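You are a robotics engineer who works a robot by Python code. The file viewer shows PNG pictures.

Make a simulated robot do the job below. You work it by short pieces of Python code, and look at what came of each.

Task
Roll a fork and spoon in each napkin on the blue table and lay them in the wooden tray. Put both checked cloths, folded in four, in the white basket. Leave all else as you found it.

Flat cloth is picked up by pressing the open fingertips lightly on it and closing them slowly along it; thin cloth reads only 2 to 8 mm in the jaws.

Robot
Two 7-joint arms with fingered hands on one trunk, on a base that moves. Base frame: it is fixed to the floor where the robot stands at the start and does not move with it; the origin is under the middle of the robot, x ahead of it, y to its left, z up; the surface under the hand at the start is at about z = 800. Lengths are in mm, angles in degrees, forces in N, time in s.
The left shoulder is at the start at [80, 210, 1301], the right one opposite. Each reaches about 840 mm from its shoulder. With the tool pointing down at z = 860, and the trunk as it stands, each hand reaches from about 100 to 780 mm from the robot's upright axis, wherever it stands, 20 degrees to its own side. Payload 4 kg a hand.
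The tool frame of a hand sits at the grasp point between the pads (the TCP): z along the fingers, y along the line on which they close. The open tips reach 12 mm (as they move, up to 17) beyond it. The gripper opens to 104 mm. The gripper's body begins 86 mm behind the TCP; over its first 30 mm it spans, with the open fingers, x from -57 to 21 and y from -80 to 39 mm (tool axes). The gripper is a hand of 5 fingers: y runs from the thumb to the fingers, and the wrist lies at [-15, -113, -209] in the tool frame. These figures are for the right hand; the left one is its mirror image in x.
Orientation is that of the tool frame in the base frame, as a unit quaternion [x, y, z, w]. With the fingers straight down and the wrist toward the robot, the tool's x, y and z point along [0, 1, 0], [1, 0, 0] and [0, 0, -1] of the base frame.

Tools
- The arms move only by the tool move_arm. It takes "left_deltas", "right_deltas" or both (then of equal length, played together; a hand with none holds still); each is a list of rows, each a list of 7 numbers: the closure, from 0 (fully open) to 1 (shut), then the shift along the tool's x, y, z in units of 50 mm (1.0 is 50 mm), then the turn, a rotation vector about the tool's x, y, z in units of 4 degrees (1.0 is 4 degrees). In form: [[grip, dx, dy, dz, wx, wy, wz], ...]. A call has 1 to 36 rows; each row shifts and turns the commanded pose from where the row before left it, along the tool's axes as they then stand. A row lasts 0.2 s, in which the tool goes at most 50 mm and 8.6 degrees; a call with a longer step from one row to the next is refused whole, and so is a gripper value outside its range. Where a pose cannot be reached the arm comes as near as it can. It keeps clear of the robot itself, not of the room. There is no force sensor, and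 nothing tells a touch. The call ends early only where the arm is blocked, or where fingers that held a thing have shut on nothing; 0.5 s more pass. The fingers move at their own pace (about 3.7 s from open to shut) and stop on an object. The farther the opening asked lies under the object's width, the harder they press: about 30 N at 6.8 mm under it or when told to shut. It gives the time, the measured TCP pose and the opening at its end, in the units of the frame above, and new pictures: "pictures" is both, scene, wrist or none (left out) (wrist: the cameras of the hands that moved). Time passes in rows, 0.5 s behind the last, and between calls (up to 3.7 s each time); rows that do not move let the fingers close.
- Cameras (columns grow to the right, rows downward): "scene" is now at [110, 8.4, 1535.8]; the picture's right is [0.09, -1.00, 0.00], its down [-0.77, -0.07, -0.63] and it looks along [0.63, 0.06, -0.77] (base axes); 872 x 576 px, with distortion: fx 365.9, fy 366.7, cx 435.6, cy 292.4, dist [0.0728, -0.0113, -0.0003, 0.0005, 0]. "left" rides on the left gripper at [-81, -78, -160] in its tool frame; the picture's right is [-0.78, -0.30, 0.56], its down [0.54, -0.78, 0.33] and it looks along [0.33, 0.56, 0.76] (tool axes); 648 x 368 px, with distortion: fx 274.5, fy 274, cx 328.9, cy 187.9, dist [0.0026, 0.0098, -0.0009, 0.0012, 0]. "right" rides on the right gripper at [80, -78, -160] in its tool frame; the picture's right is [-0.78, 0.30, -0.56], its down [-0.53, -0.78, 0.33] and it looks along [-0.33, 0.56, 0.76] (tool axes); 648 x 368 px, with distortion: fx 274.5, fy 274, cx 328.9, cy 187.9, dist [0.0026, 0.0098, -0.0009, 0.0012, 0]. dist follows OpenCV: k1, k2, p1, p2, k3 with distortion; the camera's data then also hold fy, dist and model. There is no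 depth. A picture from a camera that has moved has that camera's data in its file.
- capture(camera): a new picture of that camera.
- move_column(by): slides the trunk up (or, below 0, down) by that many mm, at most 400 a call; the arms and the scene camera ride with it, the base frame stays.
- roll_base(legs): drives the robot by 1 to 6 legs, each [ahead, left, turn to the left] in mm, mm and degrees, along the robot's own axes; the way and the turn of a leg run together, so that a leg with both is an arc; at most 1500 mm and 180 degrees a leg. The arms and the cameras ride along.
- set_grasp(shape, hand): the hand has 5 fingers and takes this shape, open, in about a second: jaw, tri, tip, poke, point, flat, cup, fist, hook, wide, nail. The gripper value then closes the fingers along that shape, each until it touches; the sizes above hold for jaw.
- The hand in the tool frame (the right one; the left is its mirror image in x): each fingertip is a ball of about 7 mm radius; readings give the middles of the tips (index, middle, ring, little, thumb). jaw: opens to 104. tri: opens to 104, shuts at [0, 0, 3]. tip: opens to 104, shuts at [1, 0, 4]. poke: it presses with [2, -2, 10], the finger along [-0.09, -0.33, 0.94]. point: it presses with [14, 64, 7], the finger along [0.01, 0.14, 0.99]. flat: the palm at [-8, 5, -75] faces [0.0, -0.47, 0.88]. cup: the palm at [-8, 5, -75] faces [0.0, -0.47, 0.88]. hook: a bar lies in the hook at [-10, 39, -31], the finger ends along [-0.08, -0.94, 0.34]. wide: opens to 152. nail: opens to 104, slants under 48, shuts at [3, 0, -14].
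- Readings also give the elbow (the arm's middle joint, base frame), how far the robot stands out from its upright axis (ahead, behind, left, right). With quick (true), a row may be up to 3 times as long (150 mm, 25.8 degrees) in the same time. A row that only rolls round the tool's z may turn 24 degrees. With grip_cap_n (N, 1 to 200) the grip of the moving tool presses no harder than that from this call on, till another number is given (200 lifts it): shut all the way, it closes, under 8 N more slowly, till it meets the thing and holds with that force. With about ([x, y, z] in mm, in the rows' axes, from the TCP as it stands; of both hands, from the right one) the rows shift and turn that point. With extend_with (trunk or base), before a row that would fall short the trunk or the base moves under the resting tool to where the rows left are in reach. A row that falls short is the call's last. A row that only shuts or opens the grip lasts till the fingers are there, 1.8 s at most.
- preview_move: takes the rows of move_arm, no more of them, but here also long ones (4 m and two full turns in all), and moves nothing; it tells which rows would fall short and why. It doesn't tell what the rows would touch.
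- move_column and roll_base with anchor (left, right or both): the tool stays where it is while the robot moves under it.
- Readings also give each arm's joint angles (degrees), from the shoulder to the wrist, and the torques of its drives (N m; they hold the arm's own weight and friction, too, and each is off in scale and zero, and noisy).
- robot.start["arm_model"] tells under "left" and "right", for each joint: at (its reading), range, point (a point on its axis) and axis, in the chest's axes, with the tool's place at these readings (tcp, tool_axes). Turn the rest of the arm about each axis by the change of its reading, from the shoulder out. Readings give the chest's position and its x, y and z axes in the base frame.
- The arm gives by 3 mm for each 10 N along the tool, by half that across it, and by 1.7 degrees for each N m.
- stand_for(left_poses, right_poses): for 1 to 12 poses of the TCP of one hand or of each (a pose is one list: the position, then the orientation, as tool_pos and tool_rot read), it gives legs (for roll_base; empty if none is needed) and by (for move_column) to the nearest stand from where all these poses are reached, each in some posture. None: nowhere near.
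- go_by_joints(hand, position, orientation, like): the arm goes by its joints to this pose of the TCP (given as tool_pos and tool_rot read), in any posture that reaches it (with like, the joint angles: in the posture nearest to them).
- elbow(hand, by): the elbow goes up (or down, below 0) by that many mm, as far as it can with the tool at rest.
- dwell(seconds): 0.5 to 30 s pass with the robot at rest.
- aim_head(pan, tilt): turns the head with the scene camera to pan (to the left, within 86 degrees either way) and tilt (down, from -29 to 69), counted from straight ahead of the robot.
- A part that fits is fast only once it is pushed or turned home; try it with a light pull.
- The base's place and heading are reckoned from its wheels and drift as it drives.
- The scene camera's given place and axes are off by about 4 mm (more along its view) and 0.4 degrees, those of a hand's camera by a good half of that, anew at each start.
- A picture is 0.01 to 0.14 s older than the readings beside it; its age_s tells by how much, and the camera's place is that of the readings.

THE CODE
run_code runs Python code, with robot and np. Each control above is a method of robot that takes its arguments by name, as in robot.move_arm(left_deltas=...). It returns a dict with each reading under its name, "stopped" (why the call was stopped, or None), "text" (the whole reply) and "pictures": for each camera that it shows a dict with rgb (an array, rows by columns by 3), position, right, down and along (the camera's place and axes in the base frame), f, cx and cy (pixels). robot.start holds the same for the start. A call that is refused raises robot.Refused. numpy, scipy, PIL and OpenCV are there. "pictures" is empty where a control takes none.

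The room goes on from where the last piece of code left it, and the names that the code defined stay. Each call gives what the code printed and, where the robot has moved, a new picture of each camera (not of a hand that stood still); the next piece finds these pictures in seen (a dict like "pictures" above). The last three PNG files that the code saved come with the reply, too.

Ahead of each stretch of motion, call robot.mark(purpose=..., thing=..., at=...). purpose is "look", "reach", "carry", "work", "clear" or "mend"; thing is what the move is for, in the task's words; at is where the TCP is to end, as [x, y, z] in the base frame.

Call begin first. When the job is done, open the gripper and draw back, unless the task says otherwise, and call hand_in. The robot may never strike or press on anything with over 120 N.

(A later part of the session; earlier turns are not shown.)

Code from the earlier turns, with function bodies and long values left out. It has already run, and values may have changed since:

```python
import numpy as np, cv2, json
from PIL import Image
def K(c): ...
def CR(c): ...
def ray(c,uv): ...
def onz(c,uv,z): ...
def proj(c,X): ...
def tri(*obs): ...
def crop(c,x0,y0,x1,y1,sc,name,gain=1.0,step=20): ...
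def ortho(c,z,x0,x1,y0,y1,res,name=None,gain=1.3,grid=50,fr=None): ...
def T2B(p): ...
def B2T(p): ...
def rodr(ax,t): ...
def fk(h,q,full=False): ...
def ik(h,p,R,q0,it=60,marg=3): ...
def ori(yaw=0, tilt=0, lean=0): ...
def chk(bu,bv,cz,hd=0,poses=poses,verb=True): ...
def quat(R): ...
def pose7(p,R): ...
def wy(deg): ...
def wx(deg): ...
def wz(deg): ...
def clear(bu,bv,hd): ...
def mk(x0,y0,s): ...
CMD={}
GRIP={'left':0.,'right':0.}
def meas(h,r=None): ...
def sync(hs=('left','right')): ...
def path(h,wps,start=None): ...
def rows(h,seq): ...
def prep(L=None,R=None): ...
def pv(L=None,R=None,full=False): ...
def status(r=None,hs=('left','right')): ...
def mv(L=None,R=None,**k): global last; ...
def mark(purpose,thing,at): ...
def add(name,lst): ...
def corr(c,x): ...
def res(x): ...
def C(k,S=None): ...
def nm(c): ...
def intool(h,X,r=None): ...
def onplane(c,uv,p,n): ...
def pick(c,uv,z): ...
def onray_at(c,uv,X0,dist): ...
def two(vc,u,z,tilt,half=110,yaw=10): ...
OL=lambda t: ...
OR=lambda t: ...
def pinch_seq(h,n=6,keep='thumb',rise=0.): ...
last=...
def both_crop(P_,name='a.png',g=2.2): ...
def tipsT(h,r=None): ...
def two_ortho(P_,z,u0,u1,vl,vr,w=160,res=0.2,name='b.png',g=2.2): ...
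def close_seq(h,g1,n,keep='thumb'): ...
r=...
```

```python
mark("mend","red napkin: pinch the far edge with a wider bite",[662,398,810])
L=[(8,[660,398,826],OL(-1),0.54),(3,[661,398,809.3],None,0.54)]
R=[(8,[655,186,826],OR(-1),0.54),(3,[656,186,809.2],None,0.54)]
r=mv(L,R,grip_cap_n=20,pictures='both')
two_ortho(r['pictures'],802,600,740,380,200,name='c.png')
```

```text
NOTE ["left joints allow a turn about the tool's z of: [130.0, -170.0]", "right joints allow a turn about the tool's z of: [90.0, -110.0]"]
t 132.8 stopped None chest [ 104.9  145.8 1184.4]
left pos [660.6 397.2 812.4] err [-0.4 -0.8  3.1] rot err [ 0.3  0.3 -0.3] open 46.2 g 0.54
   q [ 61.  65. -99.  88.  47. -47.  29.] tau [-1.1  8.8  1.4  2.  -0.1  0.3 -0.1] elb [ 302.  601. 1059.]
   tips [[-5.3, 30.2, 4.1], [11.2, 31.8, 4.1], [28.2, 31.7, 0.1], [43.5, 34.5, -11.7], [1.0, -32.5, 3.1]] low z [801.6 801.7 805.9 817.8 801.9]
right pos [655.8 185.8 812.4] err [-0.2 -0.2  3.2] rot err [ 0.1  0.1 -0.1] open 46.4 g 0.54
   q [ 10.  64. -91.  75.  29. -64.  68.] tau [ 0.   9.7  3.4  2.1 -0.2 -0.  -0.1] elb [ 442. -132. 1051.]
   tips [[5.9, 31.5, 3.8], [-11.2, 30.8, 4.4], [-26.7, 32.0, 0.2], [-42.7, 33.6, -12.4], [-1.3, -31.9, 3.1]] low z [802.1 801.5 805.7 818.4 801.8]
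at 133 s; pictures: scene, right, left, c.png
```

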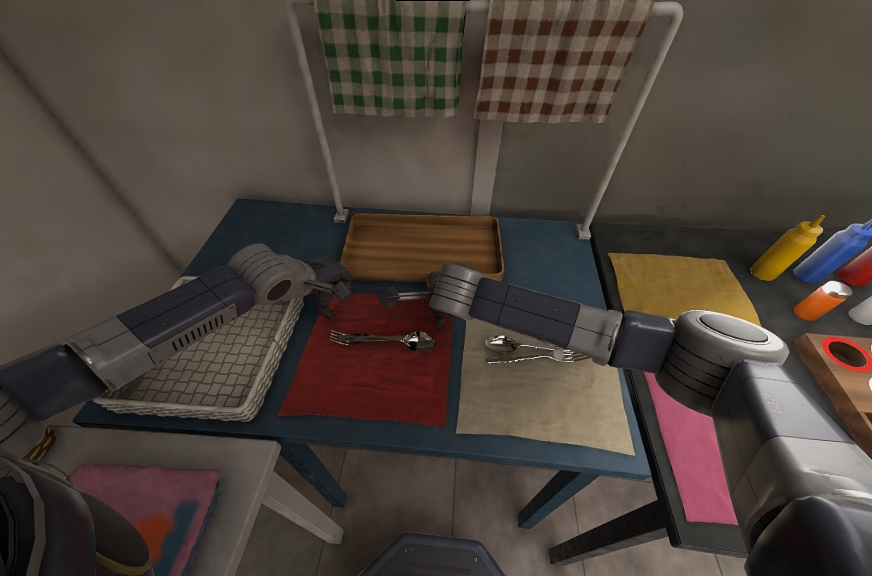

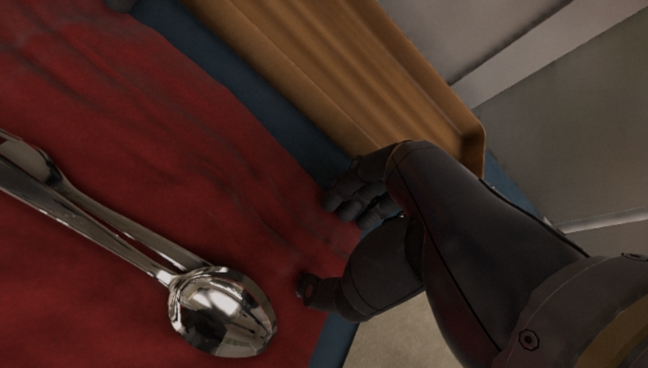

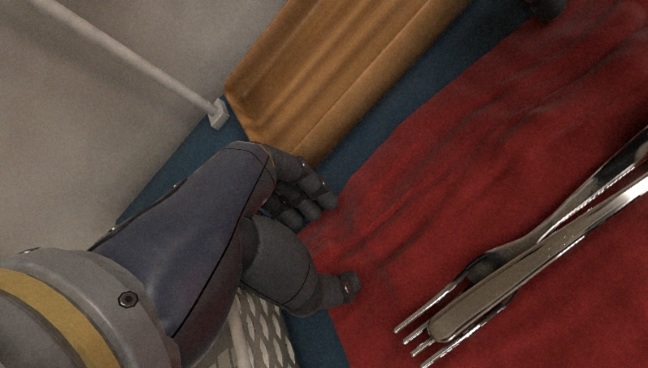

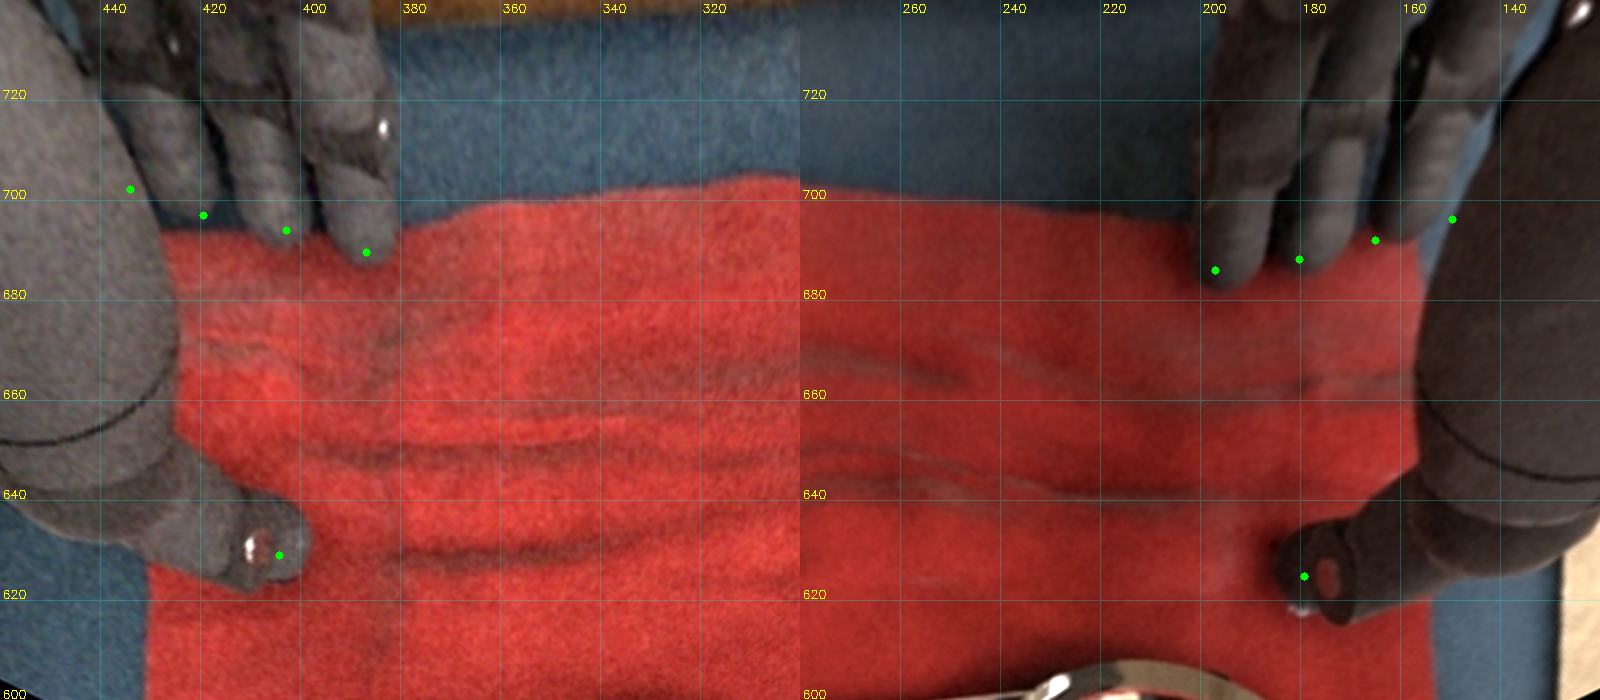

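```python
def close_seq(h,g1,n,s=-1.,rise=0.,tilt=0.):
    p,Rm=CMD[h];g0=GRIP[h];w=104*(g1-g0);y=Rm[:,1].copy();y[2]=0;y/=np.linalg.norm(y)
    return [(p+s*y*(w/2)*i/n+[0,0,rise*i/n],wy(tilt*i/n)@Rm,g0+(g1-g0)*i/n) for i in range(1,n+1)]
mark("work","red napkin: gather the far edge",[645,400,810])
r=mv(close_seq('left',0.8,7,-0.7,0,1.5),close_seq('right',0.8,7,-0.7,0,1.5),pictures='both')
both_crop(r['pictures']);two_ortho(r['pictures'],802,600,740,380,200)
```

```text
NOTE ["left joints allow a turn about the tool's z of: [130.0, -180.0]", "right joints allow a turn about the tool's z of: [100.0, -120.0]"]
t 134.7 stopped None chest [ 106.1  146.  1184.1]
left pos [652.3 398.8 810.9] err [ 0.6 -0.9  1.6] rot err [-0.1 -0.4  0.1] open 19.2 g 0.8
   q [ 62.  64. -99.  89.  47. -48.  30.] tau [ 0.1  9.1  1.6  2.5 -0.1  0.  -0.2] elb [ 297.  604. 1058.]
   tips [[-6.5, 13.4, 3.0], [11.0, 16.6, 2.8], [27.0, 13.7, 0.3], [42.6, 16.2, -12.1], [-1.1, -5.0, -1.0]] low z [800.9 801.1 803.5 815.9 804.9]
right pos [646.7 184.4 810.2] err [0.1 0.1 1. ] rot err [-0.  -0.3  0. ] open 19.7 g 0.8
   q [ 10.  63. -91.  77.  30. -66.  68.] tau [ 0.9  9.8  4.3  3.  -0.3 -0.   0. ] elb [ 441. -135. 1049.]
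   tips [[5.7, 11.6, 1.7], [-10.8, 15.2, 1.8], [-26.8, 16.2, 0.1], [-41.9, 18.7, -12.1], [1.2, -1.0, -3.1]] low z [801.5 801.4 803.1 815.3 806.3]
at 135 s; pictures: scene, right, left, a.png, b.png
```

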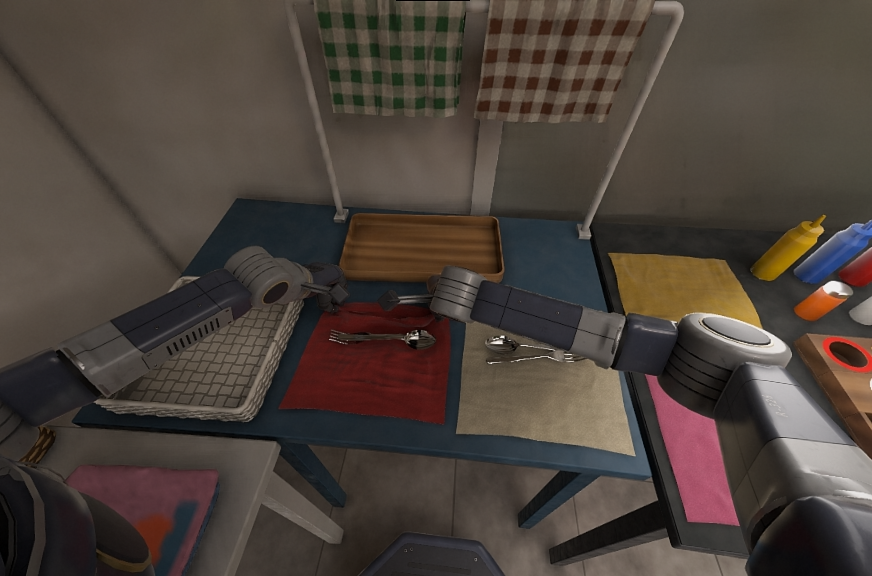

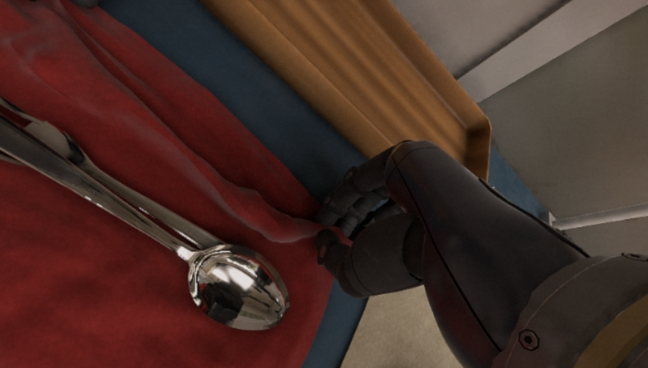

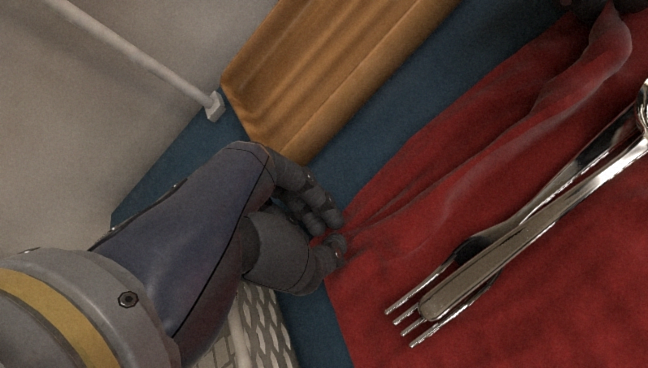

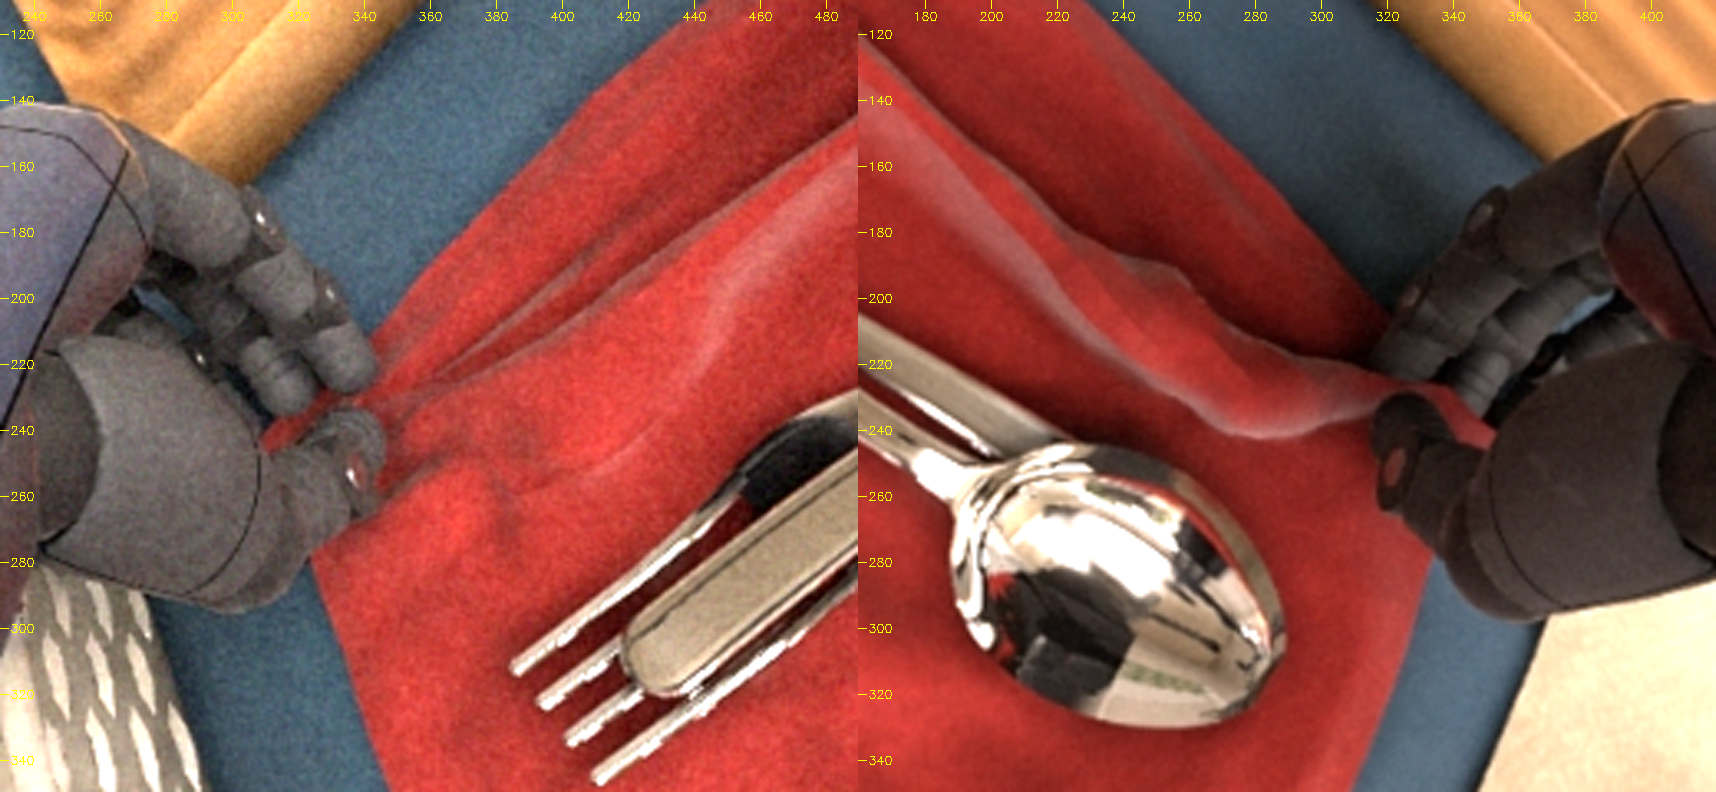

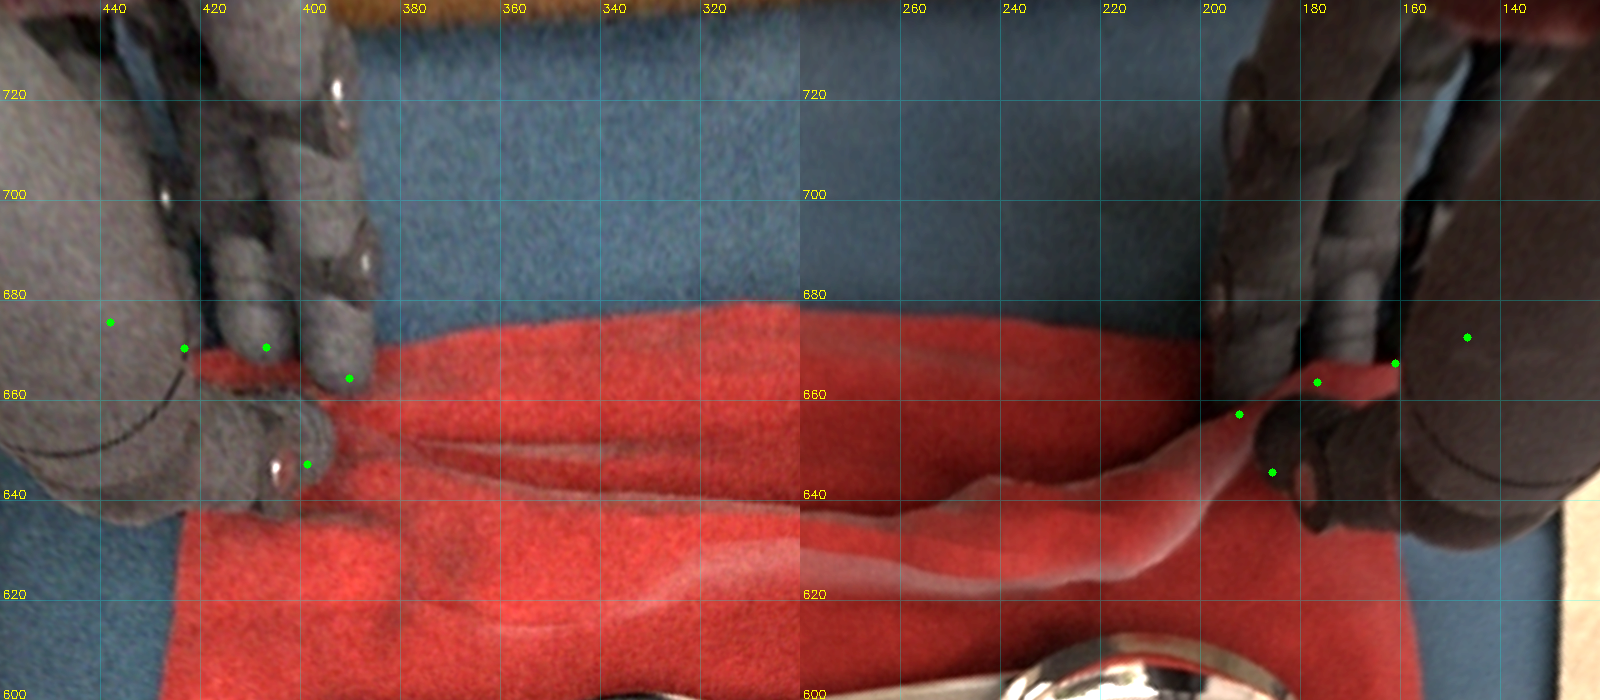

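```python
r=mv(close_seq('left',1,4,-0.5,1.5,1.5),close_seq('right',1,4,-0.5,1.5,1.5),grip_cap_n=15,pictures='both')
both_crop(r['pictures'],'b.png')
r=mv([(3,CMD['left'][0]+[-3,0,16],None,1)],[(3,CMD['right'][0]+[-3,0,16],None,1)],pictures='both')
both_crop(r['pictures'])
```

```text
NOTE ["left joints allow a turn about the tool's z of: [130.0, -180.0]", "right joints allow a turn about the tool's z of: [100.0, -120.0]"]
t 136.5 stopped None chest [ 106.2  146.2 1184.1]
left pos [645.8 400.  811.7] err [-0.7 -0.5  0.9] rot err [-0.1 -0.1 -0.1] open 10.5 g 1.0
   q [ 62.  65. -99.  90.  49. -49.  28.] tau [-0.2  9.9  2.   2.6 -0.2  0.2 -0.1] elb [ 297.  605. 1062.]
   tips [[-6.0, 12.2, 3.5], [11.5, 10.2, 1.6], [27.0, 9.1, 0.4], [42.6, 11.0, -11.8], [-0.8, -0.7, -1.4]] low z [800.8 802.7 803.8 815.8 806.1]
right pos [641.2 183.5 811.6] err [-0.4  0.   0.9] rot err [-0.1 -0.3  0.2] open 10.0 g 1.0
   q [ 10.  63. -91.  77.  32. -66.  67.] tau [ 1.   9.9  4.1  2.9 -0.3 -0.2 -0.1] elb [ 440. -136. 1049.]
   tips [[5.8, 11.0, 3.2], [-10.9, 11.1, 1.8], [-26.8, 8.5, -0.2], [-43.5, 12.7, -12.2], [0.1, -0.6, -0.1]] low z [801.1 802.4 804.5 816.3 804.7]
NOTE ["left joints allow a turn about the tool's z of: [150.0, -170.0]", "right joints allow a turn about the tool's z of: [100.0, -120.0]"]
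t 138.1 stopped None chest [ 106.6  146.2 1185. ]
left pos [642.9 400.4 826.7] err [-0.6 -0.1 -0.1] rot err [-0.   0.   0.1] open 7.0 g 1.0
   q [ 63.  67. -99.  92.  51. -51.  29.] tau [-0.6 10.2  2.9  3.1 -0.3  0.7 -0.1] elb [ 296.  610. 1072.]
   tips [[-6.1, 11.7, 4.2], [11.5, 10.2, 1.6], [26.9, 7.2, -0.4], [44.0, 9.2, -11.9], [-0.6, 0.4, -0.1]] low z [815.1 817.7 819.7 831.  819.8]
right pos [638.2 183.2 826.8] err [-0.4 -0.3  0.1] rot err [-0.1 -0.2  0.2] open 6.5 g 1.0
   q [ 11.  65. -91.  80.  33. -68.  67.] tau [ 0.1 11.3  5.4  2.9 -0.5  0.1  0.1] elb [ 444. -139. 1059.]
   tips [[5.3, 11.9, 3.0], [-10.5, 10.3, 1.9], [-27.0, 7.9, 0.4], [-43.1, 9.5, -12.6], [0.1, -0.7, 0.3]] low z [816.5 817.5 819.  831.9 819.5]
at 138 s; pictures: scene, right, left, b.png, a.png
```

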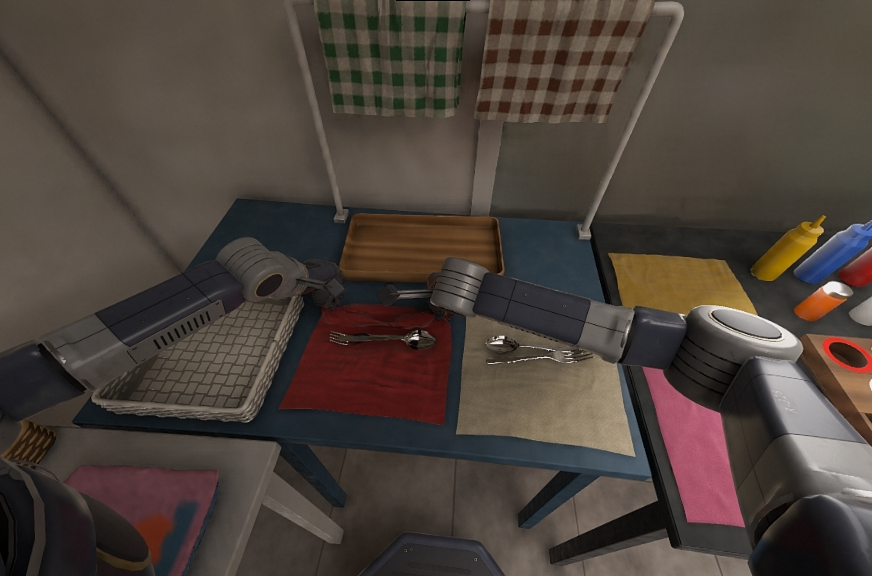

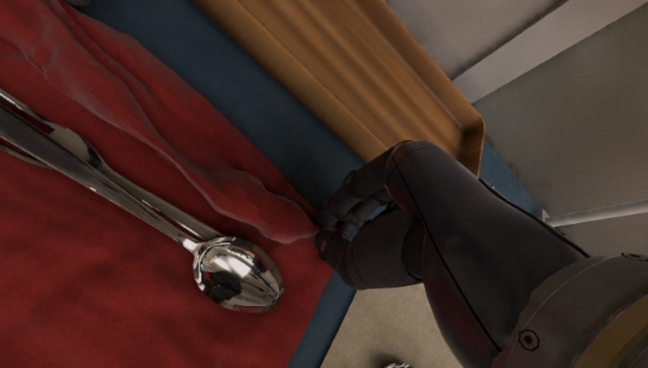

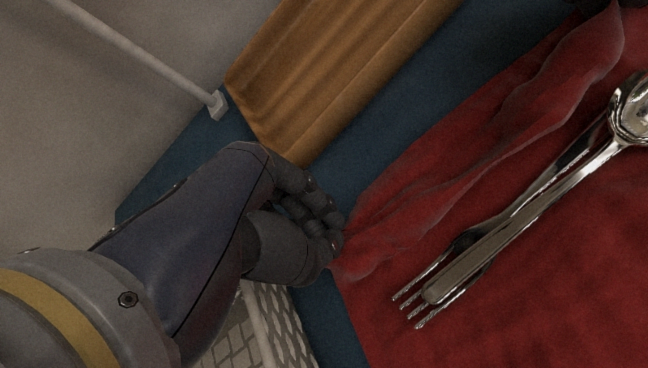

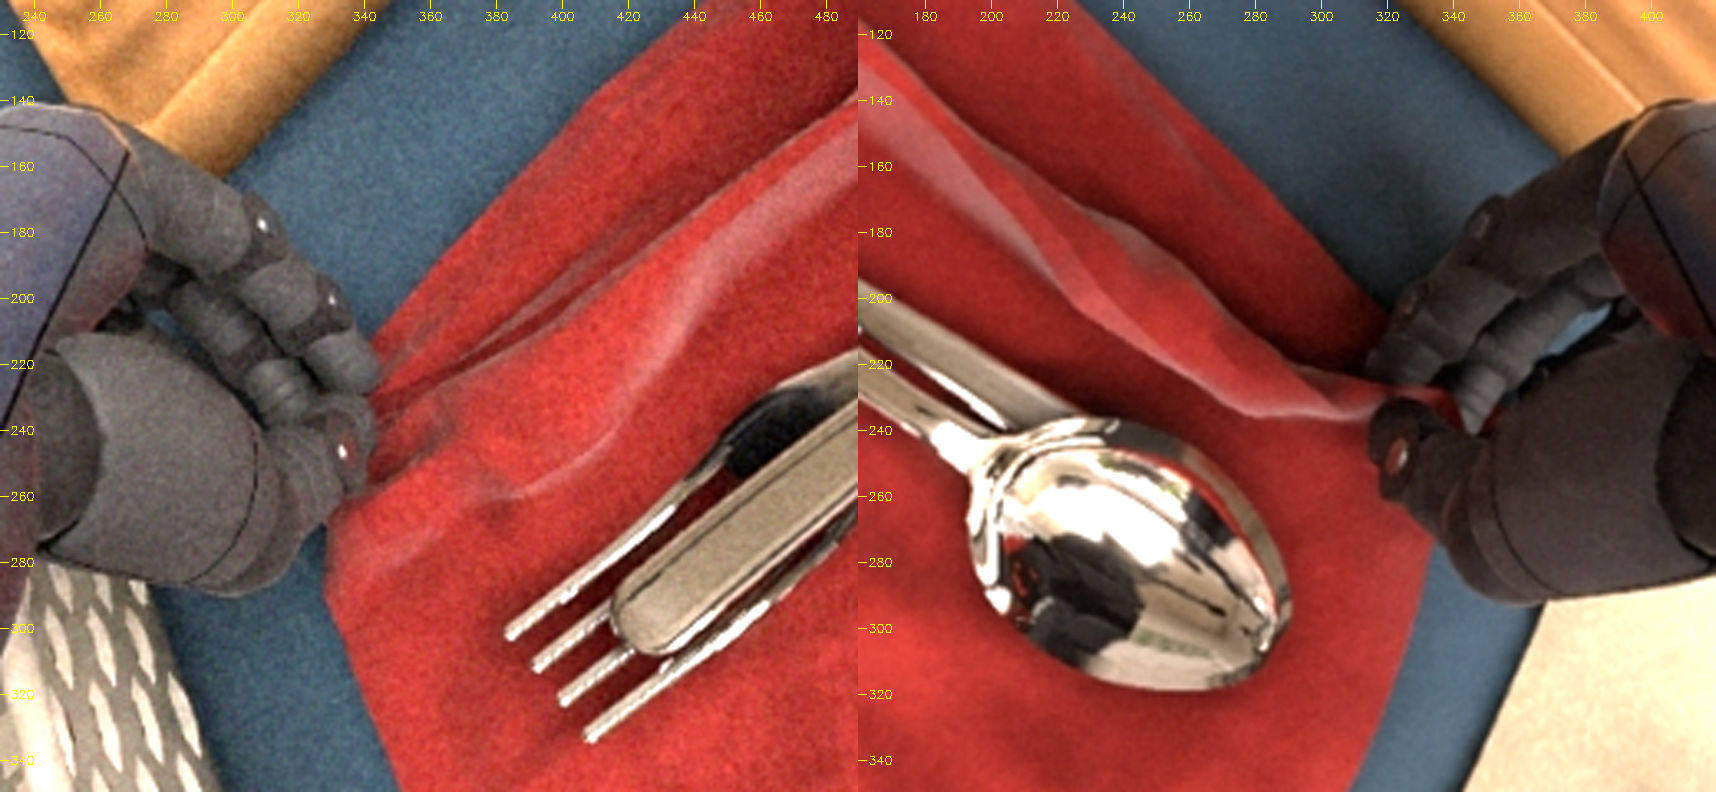

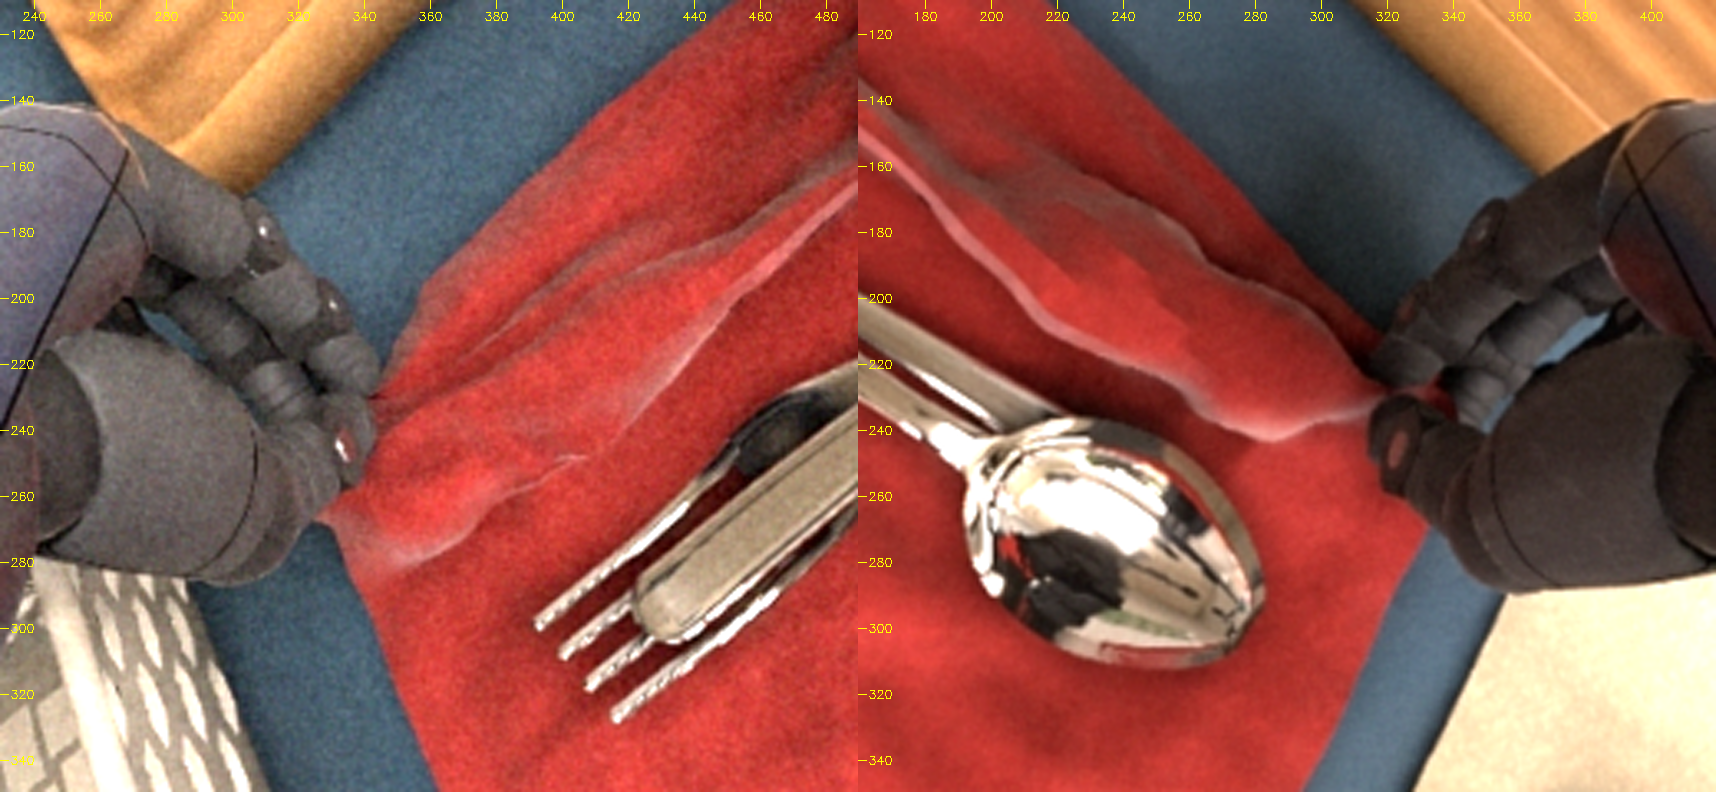

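```python
mark("work","red napkin: fold the far edge over the cutlery",[563,404,831])
L=[(4,[618,403,852],OL(-8),1),(4,[582,404,852],OL(-20),1),(4,[561,404,832],OL(-32),1)]
R=[(4,[615,181,852],OR(-8),1),(4,[582,180,852],OR(-20),1),(4,[562,180,832],OR(-32),1)]
pv(L,R)
```

```text
left_deltas 12 max step 12.0 3.9
right_deltas 12 max step 11.6 3.9
every row is in reach
left fingertips at the last pose, as now bent (base frame): [[654.0, 237.0, 834.0], [658.0, 254.0, 836.0], [661.0, 270.0, 838.0], [663.0, 285.0, 851.0], [645.0, 248.0, 832.0]]
right fingertips at the last pose, as now bent (base frame): [[601.0, 34.0, 836.0], [597.0, 19.0, 837.0], [593.0, 3.0, 839.0], [586.0, -11.0, 851.0], [589.0, 30.0, 832.0]]
at 138 s; pictures: scene
```

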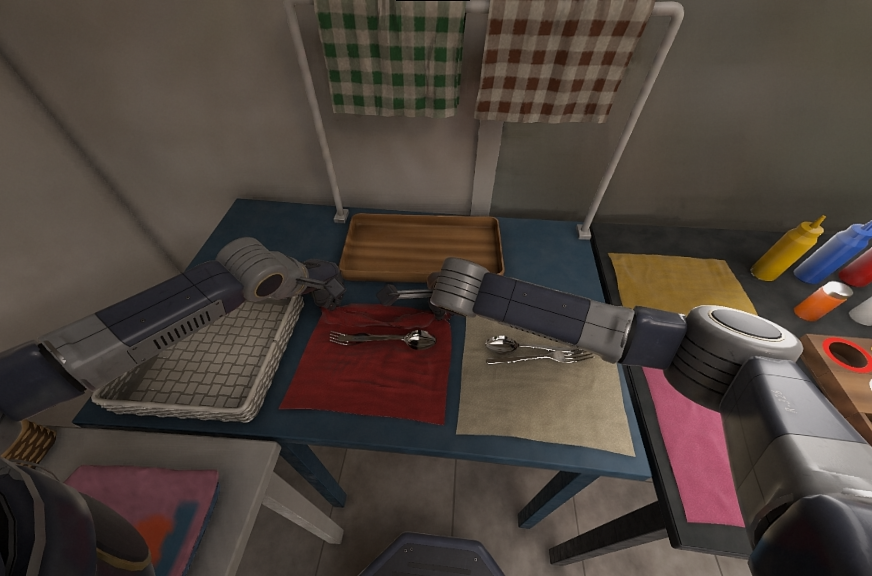

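```python
r=mv(L,R,pictures='both')
both_crop(r['pictures']);ortho(C('scene',r['pictures']),810,400,760,100,480,0.35,'b.png',gain=2.2,grid=20,fr=T2B);
```

```text
NOTE ["left joints allow a turn about the tool's z of: [130.0, -120.0]", "right joints allow a turn about the tool's z of: [150.0, -100.0]"]
t 141.0 stopped None chest [ 105.3  146.1 1184.4]
left pos [560.9 404.1 831.3] err [-0.1  0.1 -0.7] rot err [ 0.2 -0.  -0. ] open 7.0 g 1.0
   q [ 107.   52. -131.  112.  -31.  -22.   70.] tau [-1.   5.5  1.9  5.6 -0.3  0.2 -0.1] elb [ 102.  586. 1012.]
   tips [[-6.1, 11.7, 4.2], [11.5, 10.2, 1.6], [26.9, 7.2, -0.4], [44.0, 9.2, -11.9], [-0.6, 0.4, -0.1]] low z [826.3 829.4 831.  843.4 824.5]
right pos [561.6 180.2 832.3] err [-0.4  0.2  0.3] rot err [ 0.1 -0.2 -0.1] open 6.2 g 1.0
   q [  14.   54. -116.   99.  -20.  -87.   99.] tau [ 0.7  7.7  4.5  4.  -0.9 -0.3  0.1] elb [ 417. -143. 1015.]
   tips [[4.8, 10.9, 3.4], [-11.0, 8.8, 2.3], [-26.8, 6.4, 0.0], [-43.1, 9.5, -12.6], [0.1, -0.7, 0.3]] low z [827.7 829.  831.1 844.8 824.7]
at 141 s; pictures: scene, right, left, a.png, b.png
```

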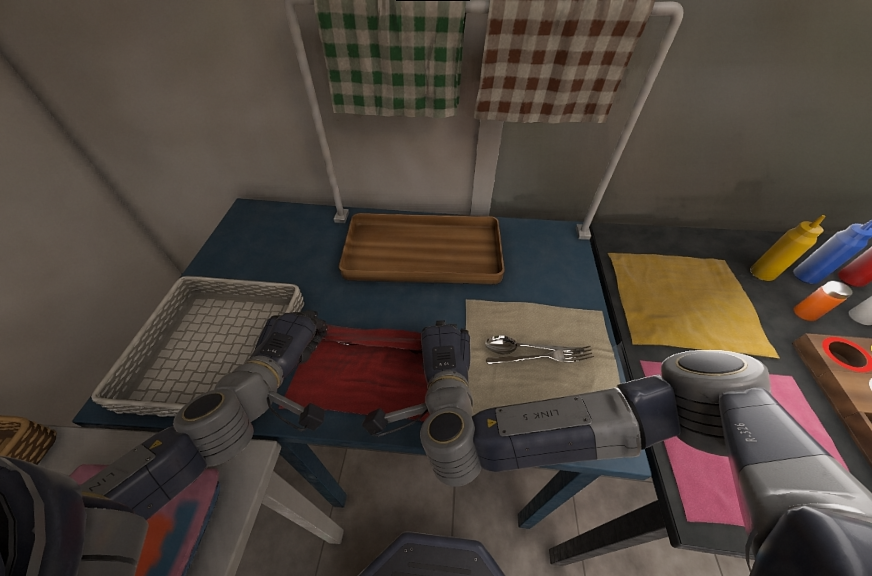

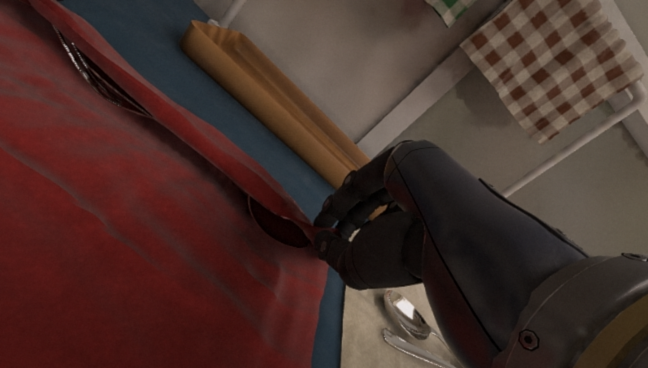

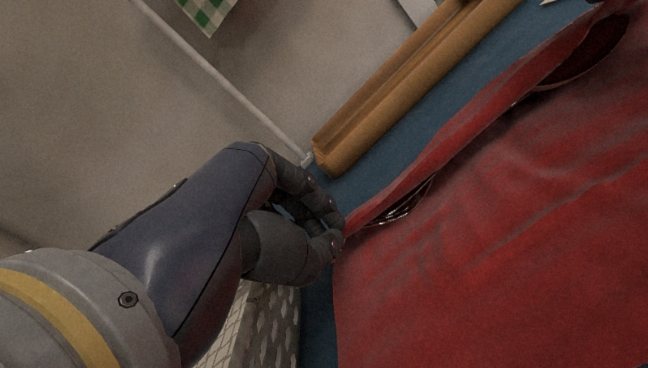

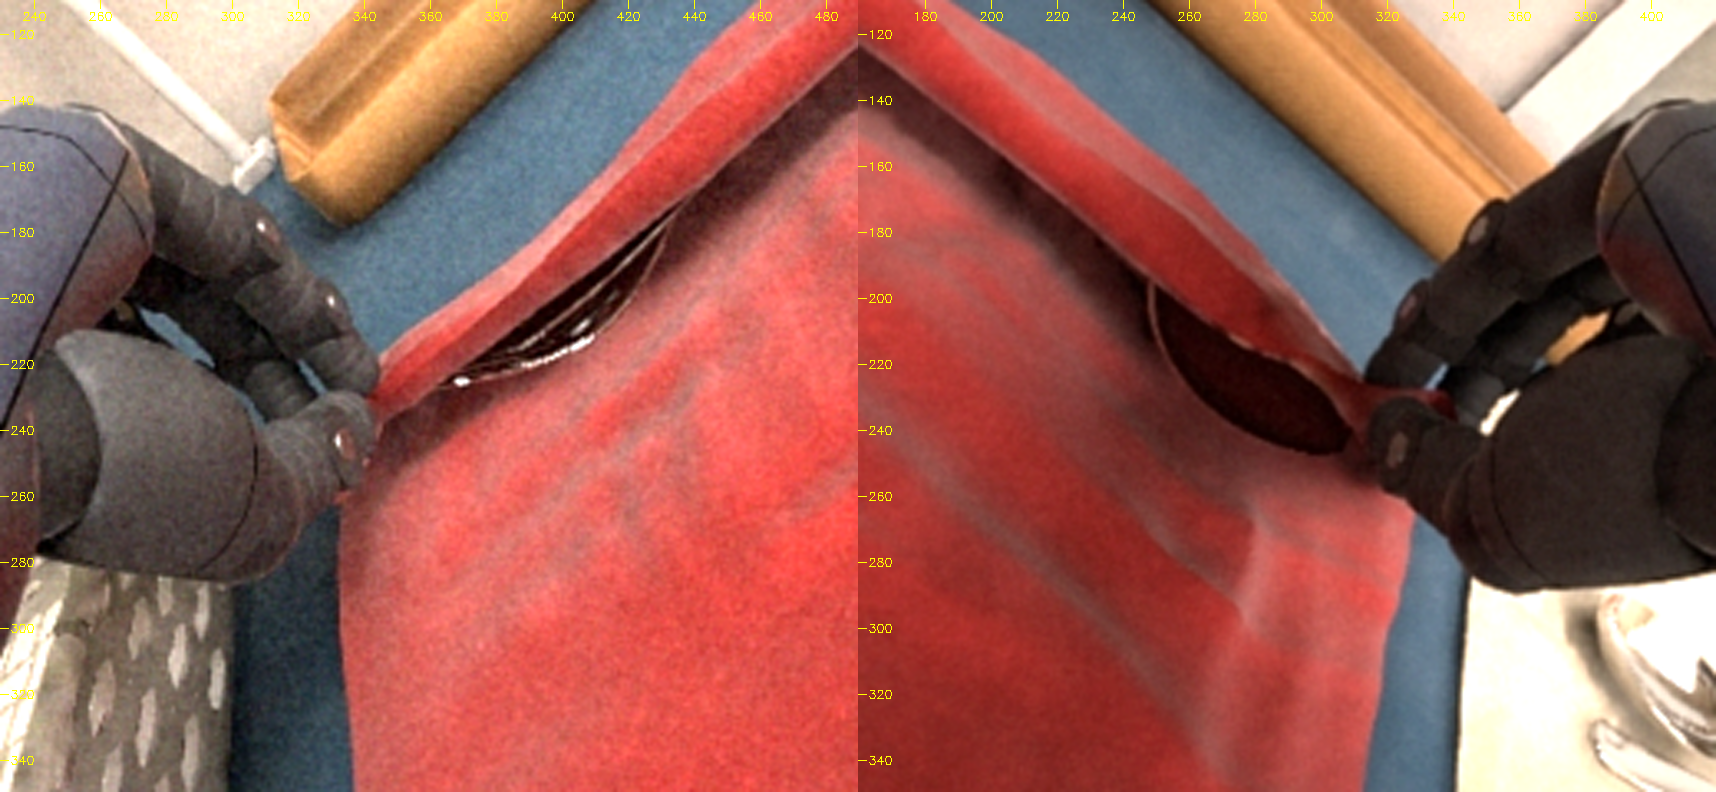

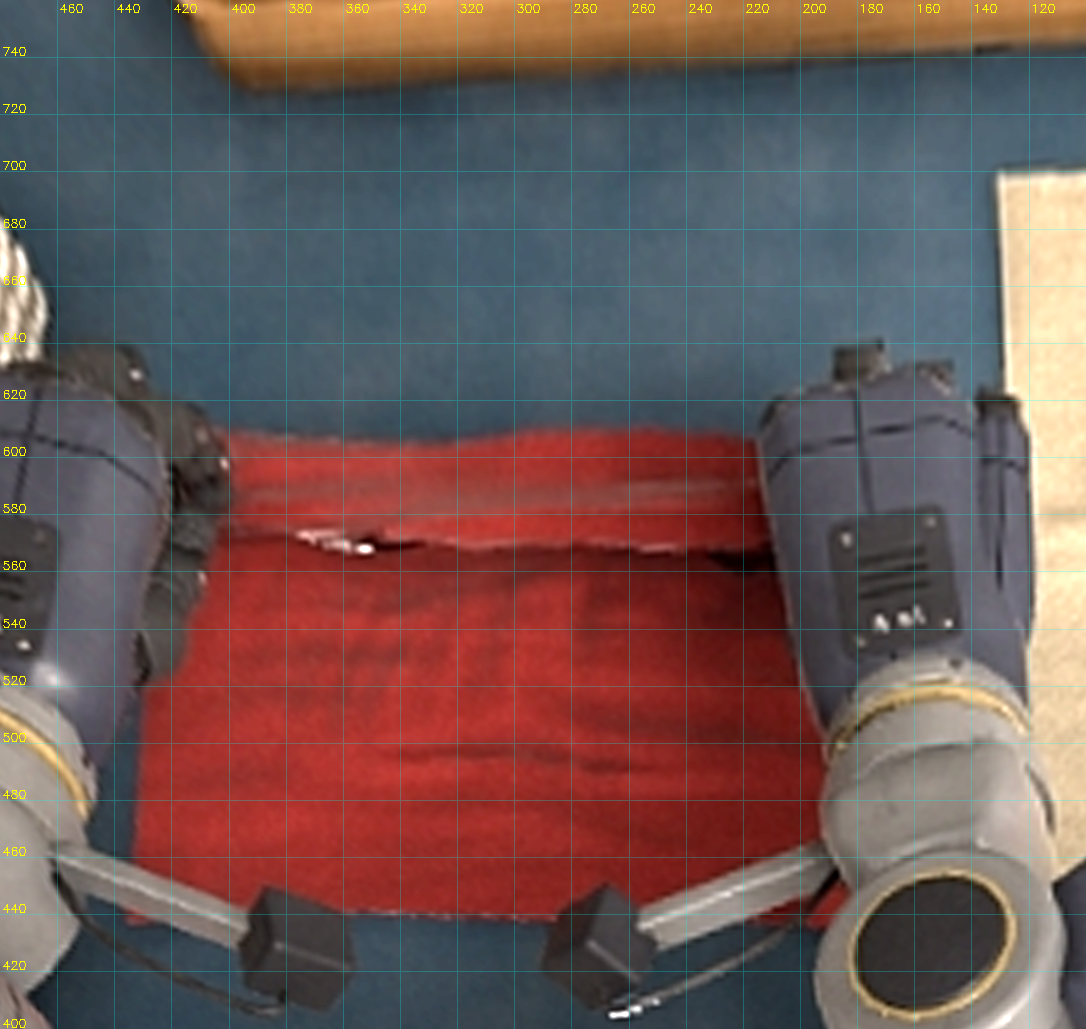

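```python
import inspect
status()
S={k:robot.capture(camera=k)['pictures'][k] for k in ('scene','left','right')}
from PIL import Image
for k in S:
    Image.fromarray(S[k]['rgb']).resize((S[k]['rgb'].shape[1]*2,S[k]['rgb'].shape[0]*2),Image.LANCZOS).save(f'/tmp/now_{k}.png')
```

```text
t 141.0 stopped None chest [ 105.3  146.1 1184.4]
left pos [560.9 404.1 831.3] err [-0.1  0.1 -0.7] rot err [ 0.2 -0.  -0. ] open 7.0 g 1.0
   q [ 107.   52. -131.  112.  -31.  -22.   70.] tau [-1.   5.5  1.9  5.6 -0.3  0.2 -0.1] elb [ 102.  586. 1012.]
   tips [[-6.1, 11.7, 4.2], [11.5, 10.2, 1.6], [26.9, 7.2, -0.4], [44.0, 9.2, -11.9], [-0.6, 0.4, -0.1]] low z [826.3 829.4 831.  843.4 824.5]
right pos [561.6 180.2 832.3] err [-0.4  0.2  0.3] rot err [ 0.1 -0.2 -0.1] open 6.2 g 1.0
   q [  14.   54. -116.   99.  -20.  -87.   99.] tau [ 0.7  7.7  4.5  4.  -0.9 -0.3  0.1] elb [ 417. -143. 1015.]
   tips [[4.8, 10.9, 3.4], [-11.0, 8.8, 2.3], [-26.8, 6.4, 0.0], [-43.1, 9.5, -12.6], [0.1, -0.7, 0.3]] low z [827.7 829.  831.1 844.8 824.7]
at 141 s; pictures: now_scene.png, now_left.png, now_right.png
```

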